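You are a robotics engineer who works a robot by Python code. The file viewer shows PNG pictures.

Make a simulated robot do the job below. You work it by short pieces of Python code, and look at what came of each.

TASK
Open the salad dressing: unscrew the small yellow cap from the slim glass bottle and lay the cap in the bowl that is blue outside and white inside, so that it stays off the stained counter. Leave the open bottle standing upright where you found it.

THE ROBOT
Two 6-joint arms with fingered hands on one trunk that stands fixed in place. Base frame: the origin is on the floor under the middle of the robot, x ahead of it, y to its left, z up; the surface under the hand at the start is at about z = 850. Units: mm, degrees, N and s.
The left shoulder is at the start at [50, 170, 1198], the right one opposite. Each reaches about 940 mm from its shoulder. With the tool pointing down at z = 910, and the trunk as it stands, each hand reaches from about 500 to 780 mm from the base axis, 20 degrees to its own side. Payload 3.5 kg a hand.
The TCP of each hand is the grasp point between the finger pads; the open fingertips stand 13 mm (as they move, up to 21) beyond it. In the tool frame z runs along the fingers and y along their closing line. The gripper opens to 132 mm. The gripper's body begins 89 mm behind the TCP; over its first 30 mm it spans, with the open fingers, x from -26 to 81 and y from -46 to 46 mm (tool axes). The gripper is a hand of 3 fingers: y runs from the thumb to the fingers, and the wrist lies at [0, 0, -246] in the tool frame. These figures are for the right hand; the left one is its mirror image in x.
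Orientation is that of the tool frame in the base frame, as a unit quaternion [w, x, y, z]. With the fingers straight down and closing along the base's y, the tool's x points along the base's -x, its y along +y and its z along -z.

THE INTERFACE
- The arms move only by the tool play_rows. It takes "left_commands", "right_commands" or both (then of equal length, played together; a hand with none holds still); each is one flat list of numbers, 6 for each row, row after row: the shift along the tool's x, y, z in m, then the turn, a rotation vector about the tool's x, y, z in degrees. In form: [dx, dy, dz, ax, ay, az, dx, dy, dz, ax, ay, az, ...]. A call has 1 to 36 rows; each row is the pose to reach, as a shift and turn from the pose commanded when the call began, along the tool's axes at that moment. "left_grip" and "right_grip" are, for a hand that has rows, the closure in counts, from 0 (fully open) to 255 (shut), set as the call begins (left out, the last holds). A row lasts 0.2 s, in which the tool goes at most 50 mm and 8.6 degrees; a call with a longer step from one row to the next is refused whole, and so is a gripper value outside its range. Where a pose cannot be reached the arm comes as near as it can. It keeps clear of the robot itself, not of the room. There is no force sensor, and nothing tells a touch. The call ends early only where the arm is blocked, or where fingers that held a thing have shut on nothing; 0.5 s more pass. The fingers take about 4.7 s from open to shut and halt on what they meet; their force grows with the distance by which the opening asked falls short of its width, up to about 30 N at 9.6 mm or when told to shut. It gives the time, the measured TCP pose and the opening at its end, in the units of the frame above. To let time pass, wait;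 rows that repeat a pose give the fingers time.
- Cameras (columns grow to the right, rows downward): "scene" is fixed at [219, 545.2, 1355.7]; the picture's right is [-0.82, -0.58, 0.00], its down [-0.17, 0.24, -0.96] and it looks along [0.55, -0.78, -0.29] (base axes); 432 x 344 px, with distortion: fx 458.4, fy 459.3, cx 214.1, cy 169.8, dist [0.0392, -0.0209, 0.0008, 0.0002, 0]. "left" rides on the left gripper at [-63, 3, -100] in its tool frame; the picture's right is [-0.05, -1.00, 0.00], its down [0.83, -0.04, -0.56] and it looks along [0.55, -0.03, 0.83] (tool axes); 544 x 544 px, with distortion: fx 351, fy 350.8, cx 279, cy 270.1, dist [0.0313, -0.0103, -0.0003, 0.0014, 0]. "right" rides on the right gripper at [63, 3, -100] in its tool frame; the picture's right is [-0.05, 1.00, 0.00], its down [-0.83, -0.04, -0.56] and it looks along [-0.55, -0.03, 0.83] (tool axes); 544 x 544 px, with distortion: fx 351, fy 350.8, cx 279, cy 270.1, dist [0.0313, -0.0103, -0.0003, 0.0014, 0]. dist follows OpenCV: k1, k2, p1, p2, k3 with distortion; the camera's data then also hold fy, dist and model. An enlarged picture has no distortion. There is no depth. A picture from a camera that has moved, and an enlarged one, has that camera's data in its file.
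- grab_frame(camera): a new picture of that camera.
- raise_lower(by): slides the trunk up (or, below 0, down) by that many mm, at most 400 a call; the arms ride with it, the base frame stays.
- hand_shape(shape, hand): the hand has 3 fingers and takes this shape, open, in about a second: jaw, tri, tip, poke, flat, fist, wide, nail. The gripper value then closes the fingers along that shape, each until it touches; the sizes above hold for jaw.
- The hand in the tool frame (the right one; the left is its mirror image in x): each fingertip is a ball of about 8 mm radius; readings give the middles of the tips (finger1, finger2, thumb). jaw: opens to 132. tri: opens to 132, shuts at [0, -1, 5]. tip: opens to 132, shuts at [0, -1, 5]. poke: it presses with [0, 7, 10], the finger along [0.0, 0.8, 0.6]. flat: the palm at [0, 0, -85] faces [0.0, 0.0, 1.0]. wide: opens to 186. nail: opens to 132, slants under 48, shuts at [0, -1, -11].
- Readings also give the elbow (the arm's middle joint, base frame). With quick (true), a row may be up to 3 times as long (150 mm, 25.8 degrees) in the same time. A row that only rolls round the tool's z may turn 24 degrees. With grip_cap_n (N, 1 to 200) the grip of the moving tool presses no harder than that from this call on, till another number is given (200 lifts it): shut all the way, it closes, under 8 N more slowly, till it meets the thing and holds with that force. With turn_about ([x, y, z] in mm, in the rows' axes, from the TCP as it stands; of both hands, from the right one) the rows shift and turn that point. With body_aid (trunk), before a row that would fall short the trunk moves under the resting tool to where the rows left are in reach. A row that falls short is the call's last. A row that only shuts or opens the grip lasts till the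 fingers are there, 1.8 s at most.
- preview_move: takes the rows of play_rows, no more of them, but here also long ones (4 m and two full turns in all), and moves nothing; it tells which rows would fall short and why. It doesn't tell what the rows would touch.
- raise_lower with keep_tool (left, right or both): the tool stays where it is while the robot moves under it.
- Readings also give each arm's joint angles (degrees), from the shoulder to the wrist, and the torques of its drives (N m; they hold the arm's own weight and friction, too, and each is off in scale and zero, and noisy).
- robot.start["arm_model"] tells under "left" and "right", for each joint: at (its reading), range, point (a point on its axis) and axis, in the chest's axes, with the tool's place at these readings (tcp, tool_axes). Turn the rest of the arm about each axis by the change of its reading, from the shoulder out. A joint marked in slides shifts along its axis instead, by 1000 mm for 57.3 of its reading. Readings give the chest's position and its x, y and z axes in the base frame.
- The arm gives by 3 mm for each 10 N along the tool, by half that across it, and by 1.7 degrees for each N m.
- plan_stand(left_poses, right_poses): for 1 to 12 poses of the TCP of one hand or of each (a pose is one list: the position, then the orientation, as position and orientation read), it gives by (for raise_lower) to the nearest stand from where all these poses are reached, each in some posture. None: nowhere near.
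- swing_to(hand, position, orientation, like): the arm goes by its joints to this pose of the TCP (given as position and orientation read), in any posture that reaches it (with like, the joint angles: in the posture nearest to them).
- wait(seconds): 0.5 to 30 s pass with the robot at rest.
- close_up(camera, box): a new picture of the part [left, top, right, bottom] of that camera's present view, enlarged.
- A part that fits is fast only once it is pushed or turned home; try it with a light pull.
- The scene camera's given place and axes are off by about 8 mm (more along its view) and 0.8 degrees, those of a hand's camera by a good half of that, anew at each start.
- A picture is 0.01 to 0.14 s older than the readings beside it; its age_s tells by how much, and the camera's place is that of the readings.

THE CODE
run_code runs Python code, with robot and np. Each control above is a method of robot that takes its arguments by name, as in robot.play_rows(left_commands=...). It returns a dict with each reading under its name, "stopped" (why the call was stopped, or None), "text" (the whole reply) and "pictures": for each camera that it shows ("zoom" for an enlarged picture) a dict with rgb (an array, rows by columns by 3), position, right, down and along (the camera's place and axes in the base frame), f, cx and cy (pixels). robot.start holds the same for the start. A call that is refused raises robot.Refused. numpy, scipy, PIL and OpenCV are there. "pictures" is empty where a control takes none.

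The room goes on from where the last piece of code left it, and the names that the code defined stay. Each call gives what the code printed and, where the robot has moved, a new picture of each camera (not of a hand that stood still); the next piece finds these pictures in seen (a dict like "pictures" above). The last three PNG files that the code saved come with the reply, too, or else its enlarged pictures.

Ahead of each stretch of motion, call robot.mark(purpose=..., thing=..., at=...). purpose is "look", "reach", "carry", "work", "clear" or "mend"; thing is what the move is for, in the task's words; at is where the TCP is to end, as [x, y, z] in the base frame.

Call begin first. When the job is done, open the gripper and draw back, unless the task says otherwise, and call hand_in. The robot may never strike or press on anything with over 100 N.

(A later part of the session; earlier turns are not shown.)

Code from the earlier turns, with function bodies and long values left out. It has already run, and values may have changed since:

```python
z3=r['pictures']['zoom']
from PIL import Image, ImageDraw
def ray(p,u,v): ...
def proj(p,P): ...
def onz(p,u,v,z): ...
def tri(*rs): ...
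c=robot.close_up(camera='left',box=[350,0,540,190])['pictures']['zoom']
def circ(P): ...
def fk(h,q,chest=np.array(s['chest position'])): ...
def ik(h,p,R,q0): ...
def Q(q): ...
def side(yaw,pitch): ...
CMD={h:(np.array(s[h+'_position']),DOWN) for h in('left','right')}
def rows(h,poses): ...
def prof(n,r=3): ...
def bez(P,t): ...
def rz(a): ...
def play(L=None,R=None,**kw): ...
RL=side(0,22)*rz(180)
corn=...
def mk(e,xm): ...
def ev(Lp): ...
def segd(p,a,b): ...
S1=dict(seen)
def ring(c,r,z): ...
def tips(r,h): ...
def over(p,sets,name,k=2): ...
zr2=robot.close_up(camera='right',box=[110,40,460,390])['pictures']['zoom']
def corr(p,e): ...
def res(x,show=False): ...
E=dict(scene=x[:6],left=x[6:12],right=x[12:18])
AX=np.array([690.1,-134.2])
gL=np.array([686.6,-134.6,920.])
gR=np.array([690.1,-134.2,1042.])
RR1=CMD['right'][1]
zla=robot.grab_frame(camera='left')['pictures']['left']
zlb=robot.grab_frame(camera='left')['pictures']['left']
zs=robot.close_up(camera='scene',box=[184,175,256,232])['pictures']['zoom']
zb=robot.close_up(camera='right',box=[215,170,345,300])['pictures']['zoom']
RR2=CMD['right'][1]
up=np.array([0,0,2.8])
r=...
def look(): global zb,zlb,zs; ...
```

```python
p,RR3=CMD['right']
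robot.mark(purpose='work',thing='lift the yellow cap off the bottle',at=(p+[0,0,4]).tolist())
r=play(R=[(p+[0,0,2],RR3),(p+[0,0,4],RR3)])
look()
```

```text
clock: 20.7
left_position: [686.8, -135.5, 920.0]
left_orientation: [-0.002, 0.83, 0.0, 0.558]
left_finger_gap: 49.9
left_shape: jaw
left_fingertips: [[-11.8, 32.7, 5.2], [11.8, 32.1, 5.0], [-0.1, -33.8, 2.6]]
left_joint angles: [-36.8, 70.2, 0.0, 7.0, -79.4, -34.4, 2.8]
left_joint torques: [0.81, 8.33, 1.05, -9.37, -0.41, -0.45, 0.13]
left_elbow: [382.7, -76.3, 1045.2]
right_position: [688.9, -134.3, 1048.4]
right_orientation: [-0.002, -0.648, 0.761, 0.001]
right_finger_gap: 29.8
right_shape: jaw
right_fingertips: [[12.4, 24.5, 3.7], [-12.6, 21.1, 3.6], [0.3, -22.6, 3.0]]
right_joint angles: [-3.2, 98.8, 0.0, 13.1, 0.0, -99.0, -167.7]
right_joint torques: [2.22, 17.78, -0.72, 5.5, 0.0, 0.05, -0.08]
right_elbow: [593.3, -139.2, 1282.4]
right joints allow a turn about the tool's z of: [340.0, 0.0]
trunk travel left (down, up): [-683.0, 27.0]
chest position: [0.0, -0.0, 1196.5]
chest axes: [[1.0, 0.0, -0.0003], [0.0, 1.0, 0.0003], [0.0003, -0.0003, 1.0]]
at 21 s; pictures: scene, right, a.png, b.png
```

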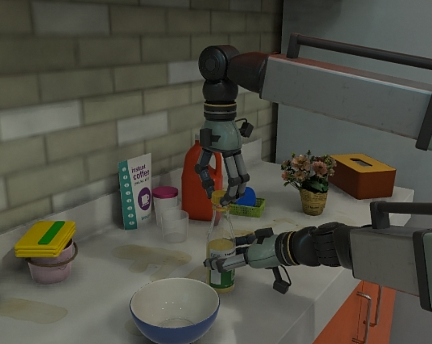

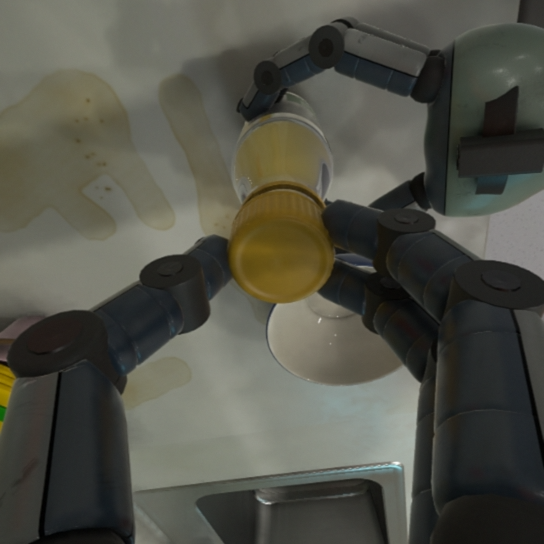

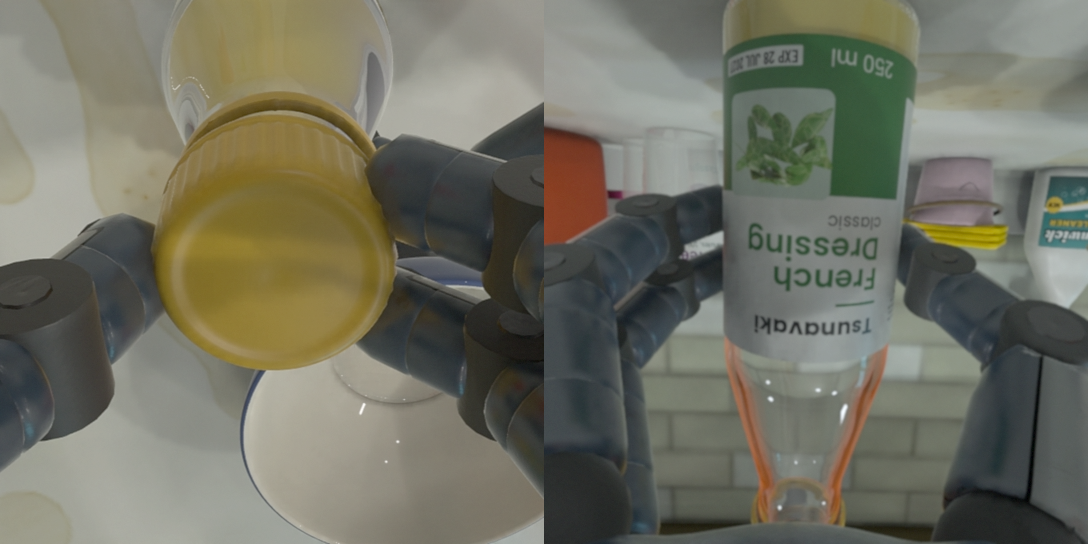

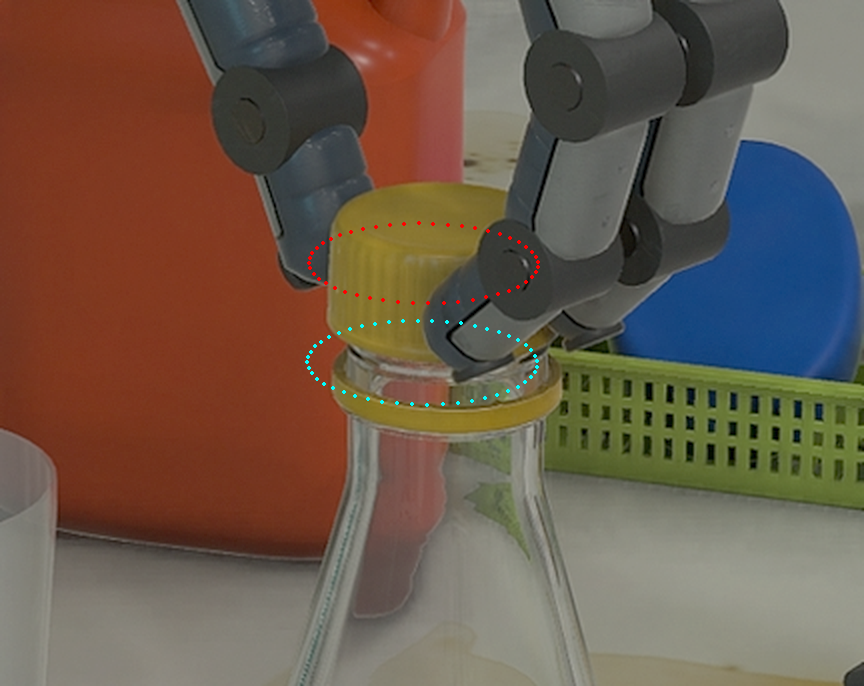

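```python
fl=[(116,255),(135,195),(175,150),(225,137),(275,165),(290,215),(265,285),(185,331),(135,308)]
fr=[(371,733),(552,735),(462,805),(400,787),(525,785),(385,692),(535,692)]
fs=[(203,257),(160,268),(245,267)]
for z in(852,856,860,864):
    print(z,circ(np.array([onz(corr(c,E['left']),*u,z) for u in fl])),circ(np.array([onz(corr(zr2,E['right']),u/2,v/2,z) for u,v in fr])),[np.linalg.norm(onz(corr(z3,E['scene']),*u,z)[:2]-[659.5,35]).round(1) for u in fs])
W=np.array([659.5,35])
zw=robot.close_up(camera='scene',box=[120,257,230,344])['pictures']['zoom']
over(corr(zw,E['scene']),[(ring(W,74.2,918.8),'red'),(ring(W,68,890),'cyan'),(ring(W,56,870),'lime'),(ring(W,44,860),'yellow'),(ring(W,31,857),'magenta')],'a.png')
over(corr(S1['left'],E['left']),[(ring(W,74.2,918.8),'red'),(ring(W,68,890),'cyan'),(ring(W,56,870),'lime'),(ring(W,44,860),'yellow'),(ring(W,31,851),'magenta')],'b.png')
def sm(t):t=np.clip(t,0,1);return t*t*(3-2*t)
endL=np.array([615,250,1040.])
def lpath(t): return (bez([gL,gL-RL.apply([0,0,170]),[520,-130,1010],[570,60,1030],endL],t),side(0,22+42*sm((t-.12)/.62))*rz(180))
ql=r['left_joint angles']
for t in prof(16,2):
    p,R=lpath(t);ql=ik('left',p,R,ql);C=p+R.apply(corn)
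    db=np.min(np.hypot(np.maximum(0,np.linalg.norm(C[:,:2]-W,axis=1)-75),np.maximum(0,C[:,2]-920)))
    dbo=np.min(np.linalg.norm(C[:,:2]-AX,axis=1)-29)
    print(round(t,2),p.round(),ql.round(1),round(db),round(dbo),round(segd(p+R.apply([0,0,-246]),np.array([50,-170,1197.]),np.array([690,-134,1331.]))))
```

```text
852 (array([658.3,  31.4]), np.float64(35.4), np.float64(0.41)) (array([657.5,  41.6]), np.float64(35.1), np.float64(0.39)) [np.float64(46.0), np.float64(44.2), np.float64(42.0)]
856 (array([658.6,  32.9]), np.float64(35.1), np.float64(0.4)) (array([658.1,  38.9]), np.float64(34.7), np.float64(0.38)) [np.float64(40.2), np.float64(39.3), np.float64(37.3)]
860 (array([658.9,  34.3]), np.float64(34.8), np.float64(0.4)) (array([658.6,  36.1]), np.float64(34.3), np.float64(0.38)) [np.float64(34.5), np.float64(34.7), np.float64(32.9)]
864 (array([659.3,  35.7]), np.float64(34.5), np.float64(0.4)) (array([659.2,  33.3]), np.float64(33.9), np.float64(0.37)) [np.float64(28.7), np.float64(30.4), np.float64(28.9)]
0.02 [ 672. -135.  926.] [-37.7  70.2   0.    6.3 -79.5 -35.2   3.4] 19 21 256
0.07 [ 646. -134.  937.] [-39.6  70.6   0.    4.9 -78.8 -37.1   3.3] 18 24 240
0.14 [ 614. -132.  952.] [-42.   71.4   0.    3.3 -77.4 -39.4   2.7] 23 39 219
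0.21 [ 589. -127.  965.] [-43.3  73.4   0.    1.9 -71.3 -41.2  -2.7] 35 56 193
0.29 [ 571. -118.  977.] [-43.2  76.7   0.    0.7 -60.9 -43.1 -12.6] 46 67 164
0.36 [ 559. -104.  987.] [-41.5  80.9   0.   -0.1 -48.2 -46.2 -24.9] 55 74 137
0.43 [553. -85. 997.] [-38.4  85.4   0.   -0.4 -35.7 -51.1 -37.4] 61 78 120
0.5 [ 551.  -60. 1005.] [-33.9  89.5   0.   -0.4 -25.2 -57.3 -48.5] 67 80 118
0.57 [ 553.  -30. 1012.] [-28.6  92.7   0.   -0.1 -17.2 -63.5 -57.7] 73 82 133
0.64 [ 559.    6. 1018.] [-22.8  95.    0.    0.3 -11.5 -68.5 -65.5] 78 92 161
0.71 [ 567.   48. 1024.] [-16.7  96.3   0.    0.5  -7.7 -71.3 -72.4] 83 112 198
0.79 [ 578.   94. 1029.] [-10.3  97.1   0.    0.6  -4.8 -71.5 -79.2] 82 144 243
0.86 [ 589.  143. 1033.] [ -3.6  97.5   0.    0.9  -1.6 -71.6 -86.3] 85 185 291
0.93 [ 602.  196. 1037.] [  3.3  97.8   0.    1.7   1.5 -71.9 -93.4] 95 232 342
0.98 [ 611.  232. 1039.] [  7.7  97.9   0.    2.4   3.6 -72.1 -98.1] 108 265 378
1.0 [ 615.  250. 1040.] [   9.9   97.9    0.     2.8    4.5  -72.3 -100.3] 118 283 395
at 21 s; pictures: a.png, b.png
```

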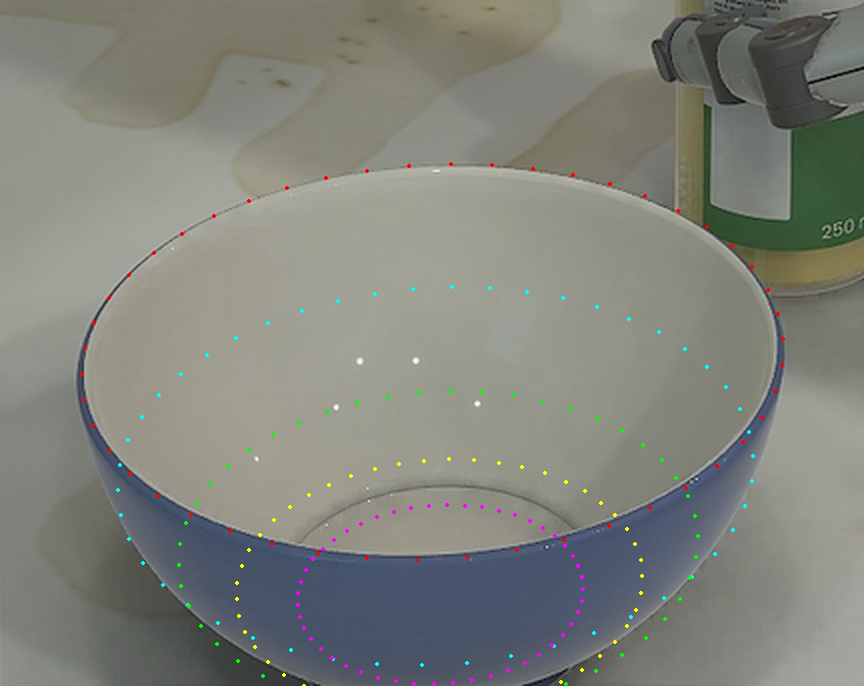

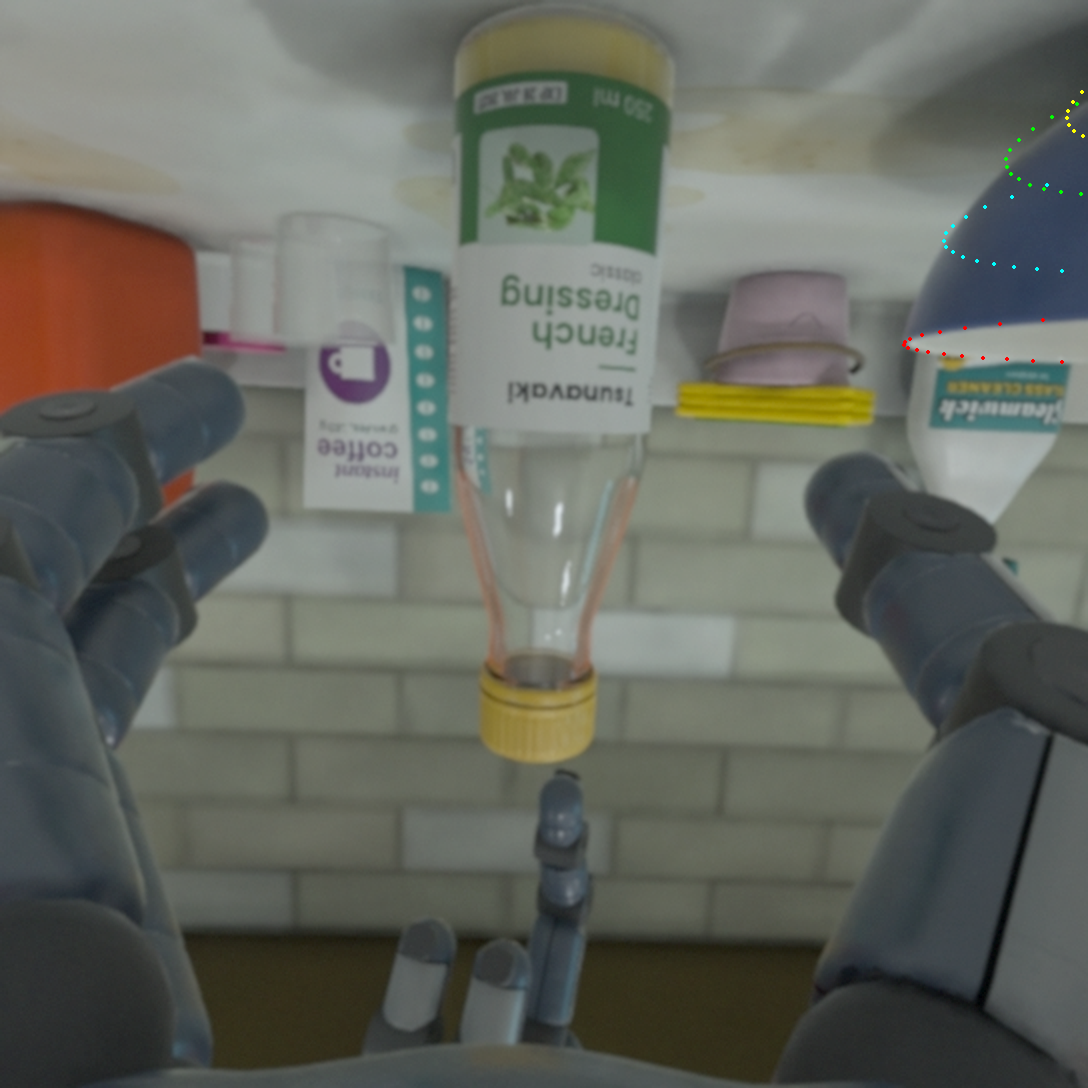

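```python
p,RR3=CMD['right'];top=np.array([p[0]-0.5,p[1],1084.])
robot.mark(purpose='carry',thing='yellow cap',at=top.tolist())
r=play(R=[(p+(top-p)*t,RR3) for t in(.14,.38,.72,1)])
if not r['stopped'] and abs(r['left_position'][2]-920)<2:
    robot.mark(purpose='clear',thing='salad dressing bottle',at=endL.tolist())
    r=play(L=[(gL,RL)],left_grip=85)
def lpath(t): return (bez([gL,gL-RL.apply([0,0,160]),[545,-130,990],[590,60,1010],endL],t),side(0,22+42*sm((t-.13)/.66))*rz(180))
hov=np.array([659.5,35,905.])
def rpath(t): return (bez([top,[675,-10,1090],[659.5,35,1090],[659.5,35,1000],hov],t),RR3)
tl=np.r_[prof(16,2),np.ones(7)];tr=np.r_[np.zeros(10),prof(13,3)]
Lp=[lpath(t) for t in tl];Rp=[rpath(t) for t in tr]
ql=r['left_joint angles']
for (p,R),(p2,_) in zip(Lp,Rp):
    ql=ik('left',p,R,ql);C=p+R.apply(corn)
    db=np.min(np.hypot(np.maximum(0,np.linalg.norm(C[:,:2]-W,axis=1)-75),np.maximum(0,C[:,2]-920)))
    print(p.round(),p2.round(),ql[3].round(1),round(db),round(np.min(np.linalg.norm(C[:,:2]-AX,axis=1)-29)),round(segd(p+R.apply([0,0,-246]),np.array([50,-170,1197.]),p2+[0,0,246])),round(min(segd(k,p2,p2+[0,0,246]) for k in C)))
print(robot.preview_move(left_commands=rows('left',Lp),right_commands=rows('right',Rp))['text'])
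look()
```

```text
clock: 22.0
left_position: [686.6, -135.3, 920.0]
left_orientation: [-0.002, 0.83, 0.0, 0.558]
left_finger_gap: 49.9
left_shape: jaw
left_fingertips: [[-11.8, 32.7, 5.2], [11.8, 32.1, 5.0], [-0.1, -33.8, 2.6]]
left_joint angles: [-36.8, 70.2, 0.0, 7.0, -79.4, -34.3, 2.9]
left_joint torques: [0.56, 8.91, 1.1, -8.32, -0.5, -0.24, 0.07]
left_elbow: [382.7, -76.3, 1045.2]
right_position: [688.3, -135.2, 1083.9]
right_orientation: [-0.002, -0.648, 0.761, 0.001]
right_finger_gap: 29.7
right_shape: jaw
right_fingertips: [[12.4, 24.5, 3.7], [-12.6, 21.1, 3.6], [0.3, -22.6, 3.0]]
right_joint angles: [-3.2, 101.8, 0.0, 13.4, 0.0, -102.0, -167.6]
right_joint torques: [0.86, 17.28, -0.66, 5.84, 0.11, -0.07, 0.01]
right_elbow: [590.1, -140.8, 1310.7]
right joints allow a turn about the tool's z of: [340.0, 0.0]
trunk travel left (down, up): [-683.0, 27.0]
chest position: [-0.1, -0.0, 1196.5]
chest axes: [[1.0, 0.0, -0.0003], [0.0, 1.0, 0.0003], [0.0003, -0.0003, 1.0]]
clock: 23.5
left_position: [687.0, -135.1, 920.0]
left_orientation: [-0.001, 0.83, -0.001, 0.558]
left_finger_gap: 86.3
left_shape: jaw
left_fingertips: [[-12.0, 51.7, 5.4], [12.9, 52.0, 4.4], [-0.4, -53.2, 4.5]]
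left_joint angles: [-36.8, 70.2, 0.0, 6.9, -79.6, -34.4, 2.9]
left_joint torques: [0.25, 8.38, 1.12, -8.22, -0.27, -0.22, 0.08]
left_elbow: [382.7, -78.5, 1049.4]
right_position: [688.4, -135.4, 1084.0]
right_orientation: [-0.002, -0.648, 0.761, 0.001]
right_finger_gap: 29.7
right_shape: jaw
right_fingertips: [[12.4, 24.5, 3.7], [-12.6, 21.1, 3.6], [0.3, -22.6, 3.0]]
right_joint angles: [-3.2, 101.9, 0.0, 13.4, 0.0, -102.1, -167.7]
right_joint torques: [1.27, 16.9, -0.83, 6.22, 0.1, -0.01, -0.03]
right_elbow: [590.1, -140.8, 1310.7]
left joints allow a turn about the tool's z of: [170.0, -170.0]
trunk travel left (down, up): [-683.0, 27.0]
chest position: [-0.1, -0.0, 1196.5]
chest axes: [[1.0, 0.0, -0.0002], [0.0, 1.0, 0.0003], [0.0002, -0.0003, 1.0]]
[ 673. -135.  926.] [ 690. -134. 1084.] 6.3 19 21 256 135
[ 649. -134.  936.] [ 690. -134. 1084.] 5.1 18 23 242 140
[ 619. -132.  949.] [ 690. -134. 1084.] 3.6 21 35 223 138
[ 598. -127.  960.] [ 690. -134. 1084.] 2.3 28 48 202 136
[ 583. -118.  969.] [ 690. -134. 1084.] 1.2 35 57 178 135
[ 573. -104.  977.] [ 690. -134. 1084.] 0.5 39 61 155 134
[568. -85. 985.] [ 690. -134. 1084.] 0.0 42 62 138 132
[568. -60. 991.] [ 690. -134. 1084.] -0.0 46 63 133 130
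[570. -30. 998.] [ 690. -134. 1084.] 0.2 52 65 143 128
[ 576.    6. 1004.] [ 690. -134. 1084.] 0.6 58 78 168 134
[ 582.   48. 1010.] [ 688. -122. 1085.] 1.0 64 103 195 142
[ 590.   94. 1017.] [ 685. -100. 1085.] 1.2 69 138 221 150
[ 599.  143. 1024.] [ 681.  -70. 1086.] 1.4 76 182 246 158
[ 607.  196. 1032.] [ 676.  -38. 1083.] 1.9 89 231 270 169
[ 613.  232. 1037.] [ 671.  -13. 1076.] 2.5 106 265 281 175
[ 615.  250. 1040.] [ 667.    6. 1064.] 2.8 118 283 280 172
[ 615.  250. 1040.] [ 664.   19. 1046.] 2.8 118 283 267 157
[ 615.  250. 1040.] [ 662.   27. 1022.] 2.8 118 283 259 148
[ 615.  250. 1040.] [660.  32. 993.] 2.8 118 283 256 143
[ 615.  250. 1040.] [660.  34. 960.] 2.8 118 283 259 140
[ 615.  250. 1040.] [660.  35. 933.] 2.8 118 283 265 140
[ 615.  250. 1040.] [660.  35. 914.] 2.8 118 283 270 140
[ 615.  250. 1040.] [660.  35. 905.] 2.8 118 283 273 140
left hand would fall short: row 7, 8 (row 7: joint 3 at its end (1 is at the shoulder); short by 10.0 mm and 3.0 degrees; another posture of the arm reaches the last pose; with body_aid the robot looks for a place from which the rows are in reach)
left fingertips at the last pose, as now bent (base frame): [[606.0, 198.0, 1031.0], [628.0, 198.0, 1041.0], [616.0, 303.0, 1037.0]]
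right fingertips at the last pose, as now bent (base frame): [[633.0, 26.0, 900.0], [639.0, 50.0, 901.0], [680.0, 31.0, 902.0]]
at 24 s; pictures: scene, right, left, a.png, b.png
```

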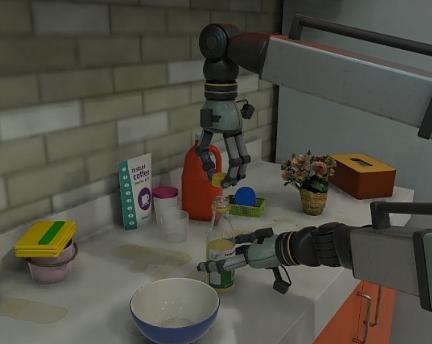

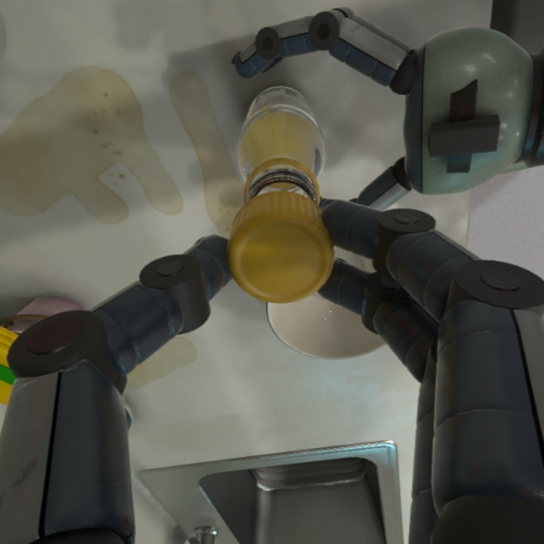

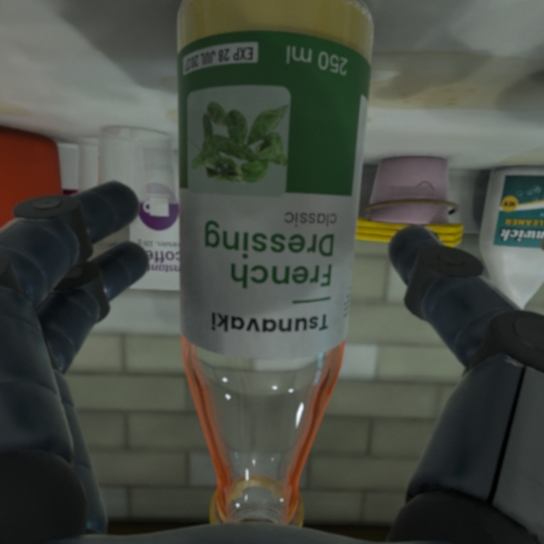

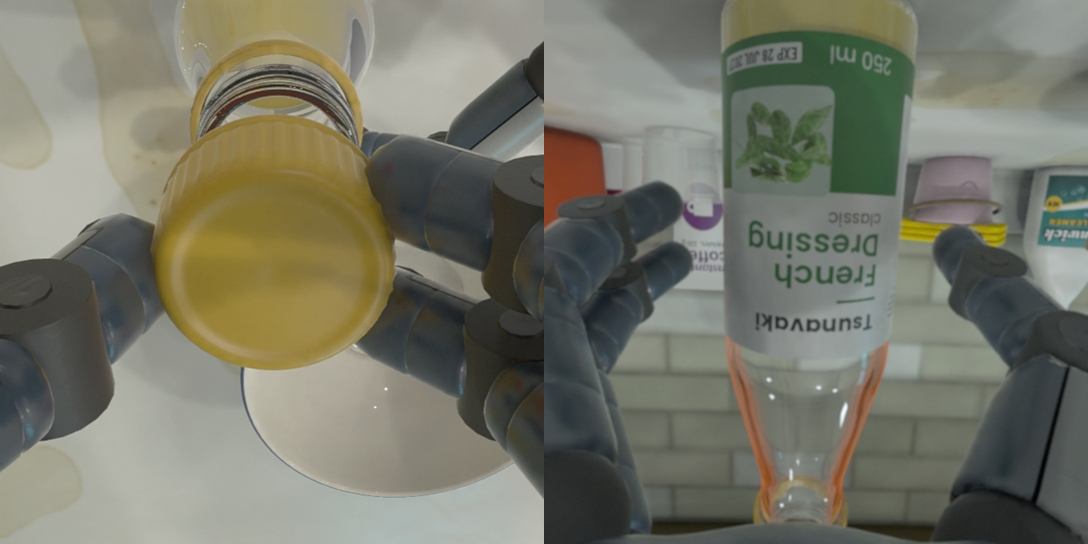

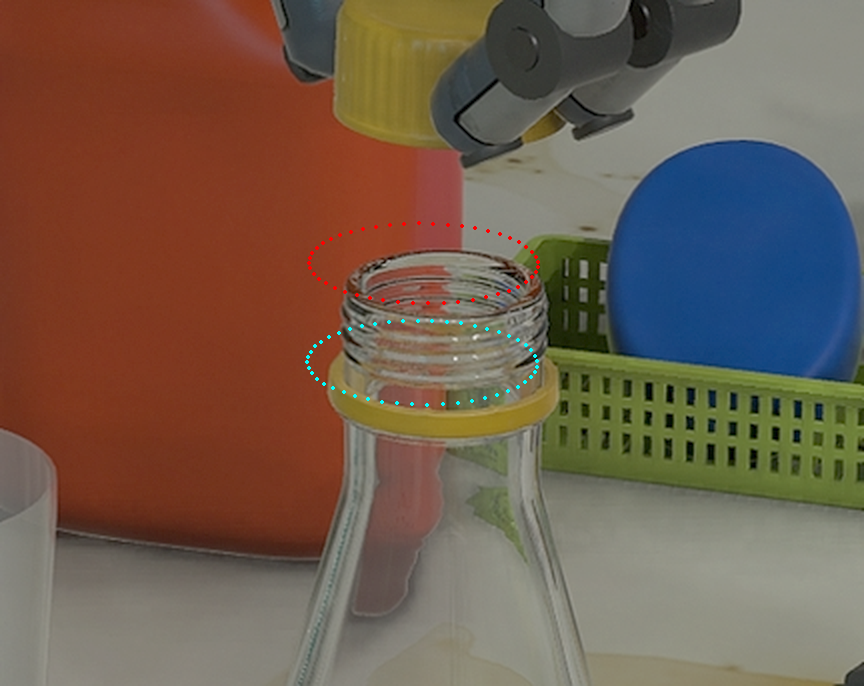

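```python
def lpath(t): return (bez([gL,gL-RL.apply([0,0,160]),[570,-130,990],[605,60,1010],endL],t),side(0,22+42*sm((t-.13)/.66))*rz(180))
hov=np.array([660,35.5,879.])
tl=np.r_[prof(18,2),np.ones(8)];tr=np.r_[np.zeros(11),prof(15,5)]
Lp=[lpath(t) for t in tl];Rp=[rpath(t) for t in tr]
print([np.linalg.norm(np.diff([p for p,_ in X],axis=0),axis=1).max() for X in(Lp,Rp)])
cl=[]
for p,R in Lp:
    C=p+R.apply(corn);cl.append((round(np.min(np.hypot(np.maximum(0,np.linalg.norm(C[:,:2]-W,axis=1)-75),np.maximum(0,C[:,2]-920)))),round(np.min(np.linalg.norm(C[:,:2]-AX,axis=1)-29))))
print(cl)
t=robot.preview_move(left_commands=rows('left',Lp),right_commands=rows('right',Rp))['text'];print(t)
if t.startswith('every row') and np.min(cl)>=15:
    robot.mark(purpose='carry',thing='yellow cap to the blue and white bowl',at=hov.tolist())
    r=play(Lp,Rp)
    zw=robot.close_up(camera='scene',box=[130,265,220,337])['pictures']['zoom']
    over(corr(zw,E['scene']),[(ring(W,74.2,918.8),'red'),(ring(W,34.5,861),'magenta')],'a.png')
    zb=robot.close_up(camera='right',box=[130,100,430,400])['pictures']['zoom']
    over(corr(zb,E['right']),[(ring(W,34.5,861),'magenta')],'b.png')
```

```text
[np.float64(46.987741865752255), np.float64(32.782406412380595)]
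[(19, 21), (18, 22), (19, 31), (23, 41), (28, 48), (32, 51), (35, 51), (37, 51), (42, 50), (47, 51), (53, 62), (60, 84), (65, 114), (71, 151), (77, 192), (91, 236), (108, 267), (118, 283), (118, 283), (118, 283), (118, 283), (118, 283), (118, 283), (118, 283), (118, 283), (118, 283)]
every row is in reach
left fingertips at the last pose, as now bent (base frame): [[606.0, 198.0, 1031.0], [628.0, 198.0, 1041.0], [616.0, 303.0, 1037.0]]
right fingertips at the last pose, as now bent (base frame): [[633.0, 27.0, 874.0], [640.0, 50.0, 875.0], [681.0, 31.0, 876.0]]
clock: 29.3
left_position: [614.7, 249.8, 1039.8]
left_orientation: [0.001, 0.974, 0.002, 0.225]
left_finger_gap: 86.3
left_shape: jaw
left_fingertips: [[-12.0, 51.7, 5.4], [12.9, 52.0, 4.4], [-0.4, -53.2, 4.5]]
left_joint angles: [9.9, 98.0, 0.0, 2.7, 4.6, -72.4, -100.0]
left_joint torques: [0.38, 7.04, 1.1, 2.12, 0.08, 0.32, 0.13]
left_elbow: [408.7, 230.8, 1247.8]
right_position: [658.1, 36.0, 879.6]
right_orientation: [-0.003, -0.648, 0.761, 0.001]
right_finger_gap: 29.4
right_shape: jaw
right_fingertips: [[12.4, 22.9, 4.8], [-12.6, 21.1, 3.6], [-0.5, -21.2, 4.0]]
right_joint angles: [-18.6, 83.7, 0.0, 13.0, 0.0, -83.9, -152.3]
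right_joint torques: [1.18, 17.18, -0.76, -1.61, 0.11, -0.01, -0.02]
right_elbow: [562.5, 5.5, 1137.4]
left joints allow a turn about the tool's z of: [70.0, -270.0]
right joints allow a turn about the tool's z of: [320.0, -20.0]
trunk travel left (down, up): [-683.0, 27.0]
chest position: [-0.1, 0.8, 1196.5]
chest axes: [[1.0, 0.0, -0.0002], [0.0, 1.0, -0.0003], [0.0002, 0.0003, 1.0]]
at 29 s; pictures: scene, right, left, a.png, b.png
```

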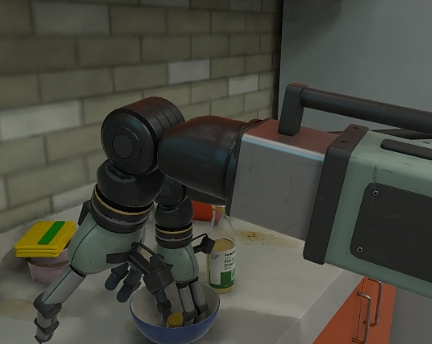

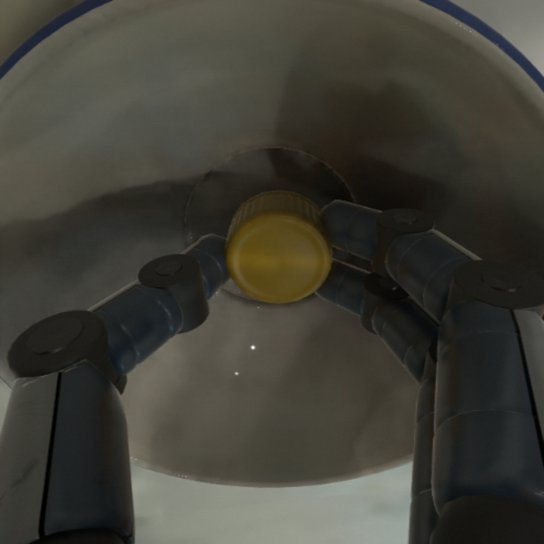

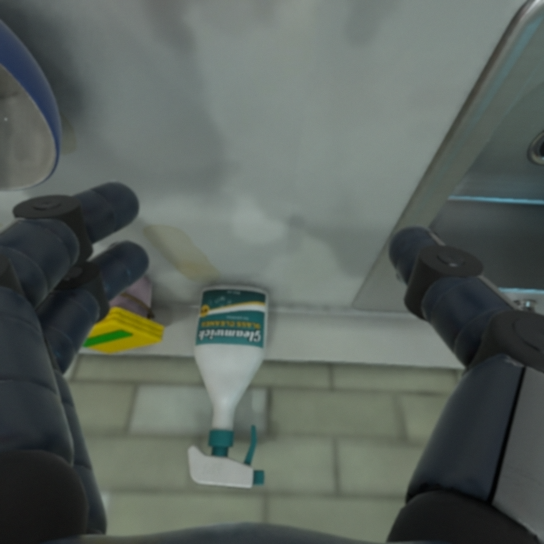

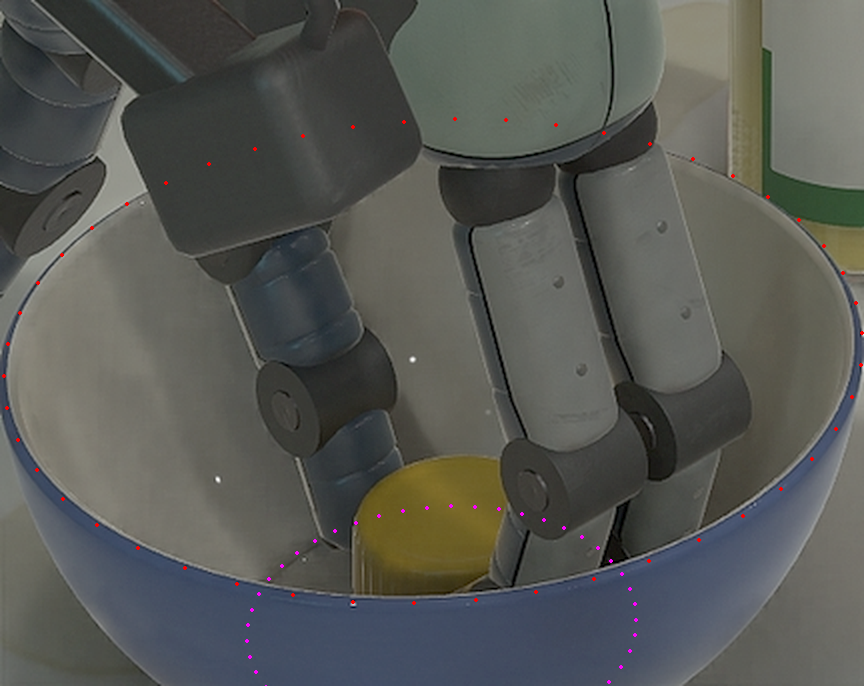

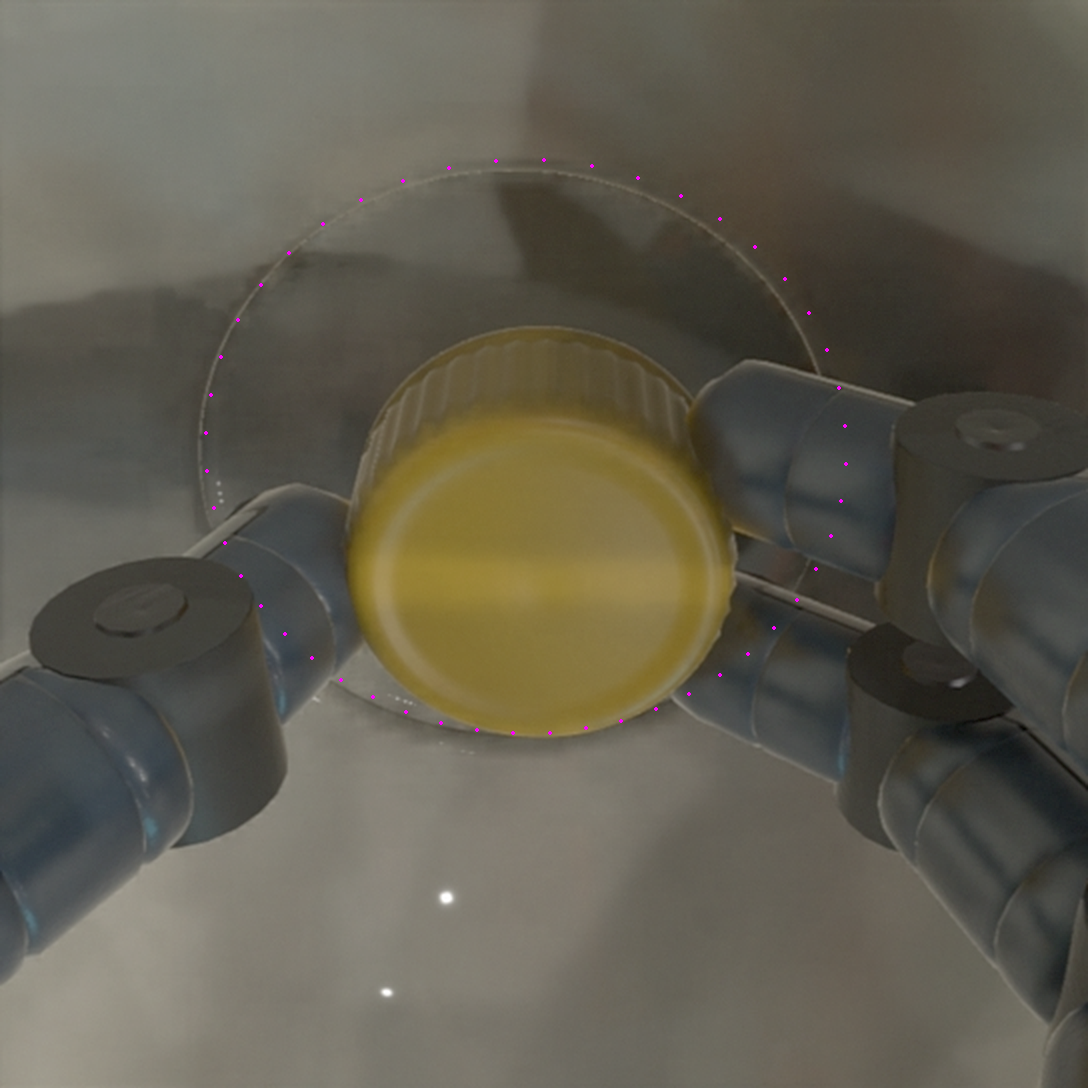

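```python
endR=np.array([630,25,1090.])
robot.mark(purpose='clear',thing='yellow cap in the bowl',at=endR.tolist())
r=play(R=[(hov,RR3)],right_grip=176)
if not r['stopped'] and r['right_finger_gap']>37:
    r=play(R=[(bez([hov,hov+[0,0,130],endR],t),RR3) for t in prof(8,3)],right_grip=130)
zw=robot.close_up(camera='scene',box=[110,194,298,344])['pictures']['zoom']
over(corr(zw,E['scene']),[(ring(W,74.2,918.8),'red'),(ring(AX,27,851.4),'magenta')],'a.png')
```

```text
clock: 30.7
left_position: [614.7, 249.8, 1039.8]
left_orientation: [0.001, 0.974, 0.002, 0.225]
left_finger_gap: 86.3
left_shape: jaw
left_fingertips: [[-12.0, 51.7, 5.4], [12.9, 52.0, 4.4], [-0.4, -53.2, 4.5]]
left_joint angles: [9.9, 98.0, 0.0, 2.7, 4.6, -72.4, -100.0]
left_joint torques: [0.33, 7.08, 1.1, 2.09, 0.09, 0.34, 0.14]
left_elbow: [408.0, 233.0, 1250.4]
right_position: [658.3, 36.3, 879.9]
right_orientation: [-0.003, -0.648, 0.761, 0.001]
right_finger_gap: 40.7
right_shape: jaw
right_fingertips: [[12.2, 27.5, 5.5], [-11.9, 27.2, 4.6], [0.0, -30.4, 4.5]]
right_joint angles: [-18.6, 83.7, 0.0, 13.0, 0.0, -83.9, -152.2]
right_joint torques: [1.49, 16.89, -0.7, -2.02, 0.08, 0.01, -0.01]
right_elbow: [568.8, 2.4, 1137.4]
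right joints allow a turn about the tool's z of: [320.0, -20.0]
trunk travel left (down, up): [-683.0, 27.0]
chest position: [-0.1, 0.8, 1196.5]
chest axes: [[1.0, 0.0, -0.0002], [0.0, 1.0, -0.0003], [0.0002, 0.0003, 1.0]]
clock: 32.9
left_position: [614.7, 249.8, 1039.8]
left_orientation: [0.001, 0.974, 0.002, 0.225]
left_finger_gap: 86.3
left_shape: jaw
left_fingertips: [[-12.0, 51.7, 5.4], [12.9, 52.0, 4.4], [-0.4, -53.2, 4.5]]
left_joint angles: [9.9, 98.0, 0.0, 2.7, 4.6, -72.4, -100.0]
left_joint torques: [0.42, 7.03, 1.03, 2.09, 0.08, 0.33, 0.12]
left_elbow: [408.0, 233.0, 1250.4]
right_position: [628.5, 24.6, 1090.6]
right_orientation: [-0.003, -0.648, 0.761, 0.001]
right_finger_gap: 64.3
right_shape: jaw
right_fingertips: [[12.4, 40.3, 4.5], [-11.8, 39.7, 4.9], [-0.2, -40.5, 3.9]]
right_joint angles: [-18.6, 102.9, 0.0, 11.9, 0.0, -103.1, -152.3]
right_joint torques: [1.22, 16.6, -0.78, 6.21, 0.11, -0.11, -0.04]
right_elbow: [536.8, -4.4, 1317.1]
right joints allow a turn about the tool's z of: [320.0, -20.0]
trunk travel left (down, up): [-683.0, 27.0]
chest position: [-0.1, 0.8, 1196.5]
chest axes: [[1.0, 0.0, -0.0002], [0.0, 1.0, -0.0003], [0.0002, 0.0003, 1.0]]
at 33 s; pictures: scene, right, a.png
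```

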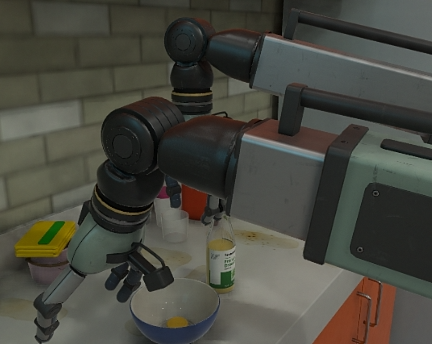

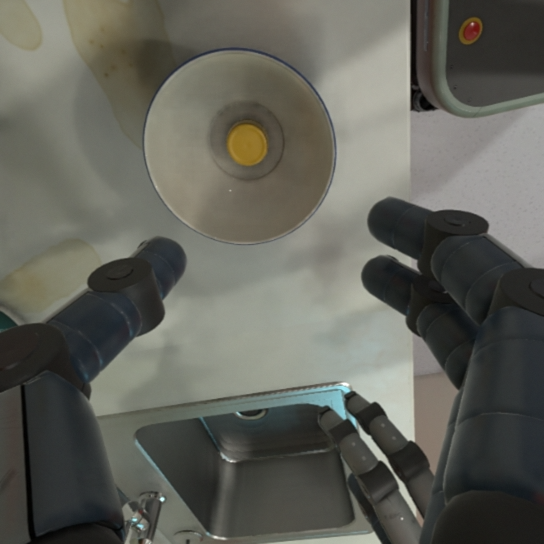

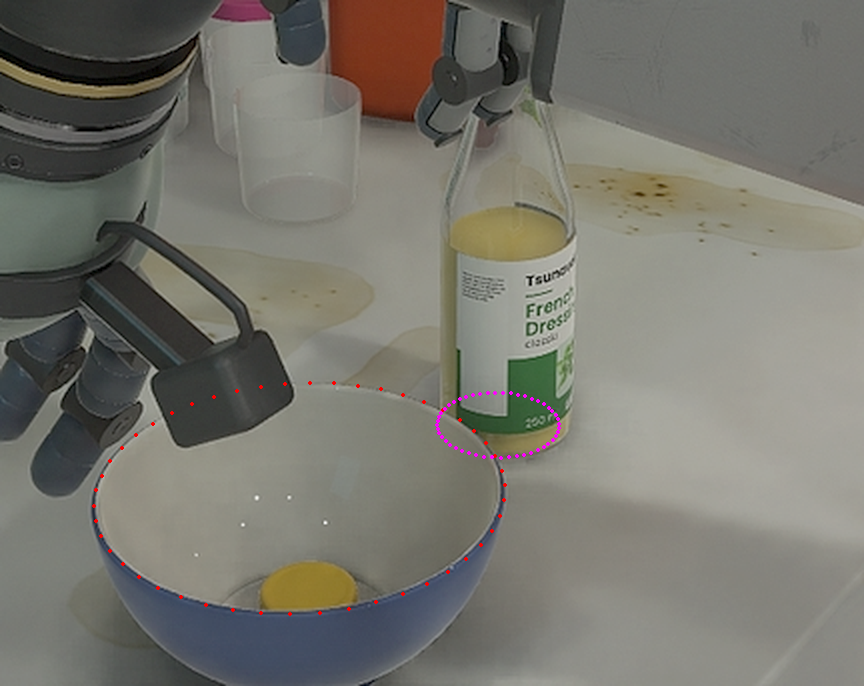

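Request:
hand_in()

```text
Handed in.
```

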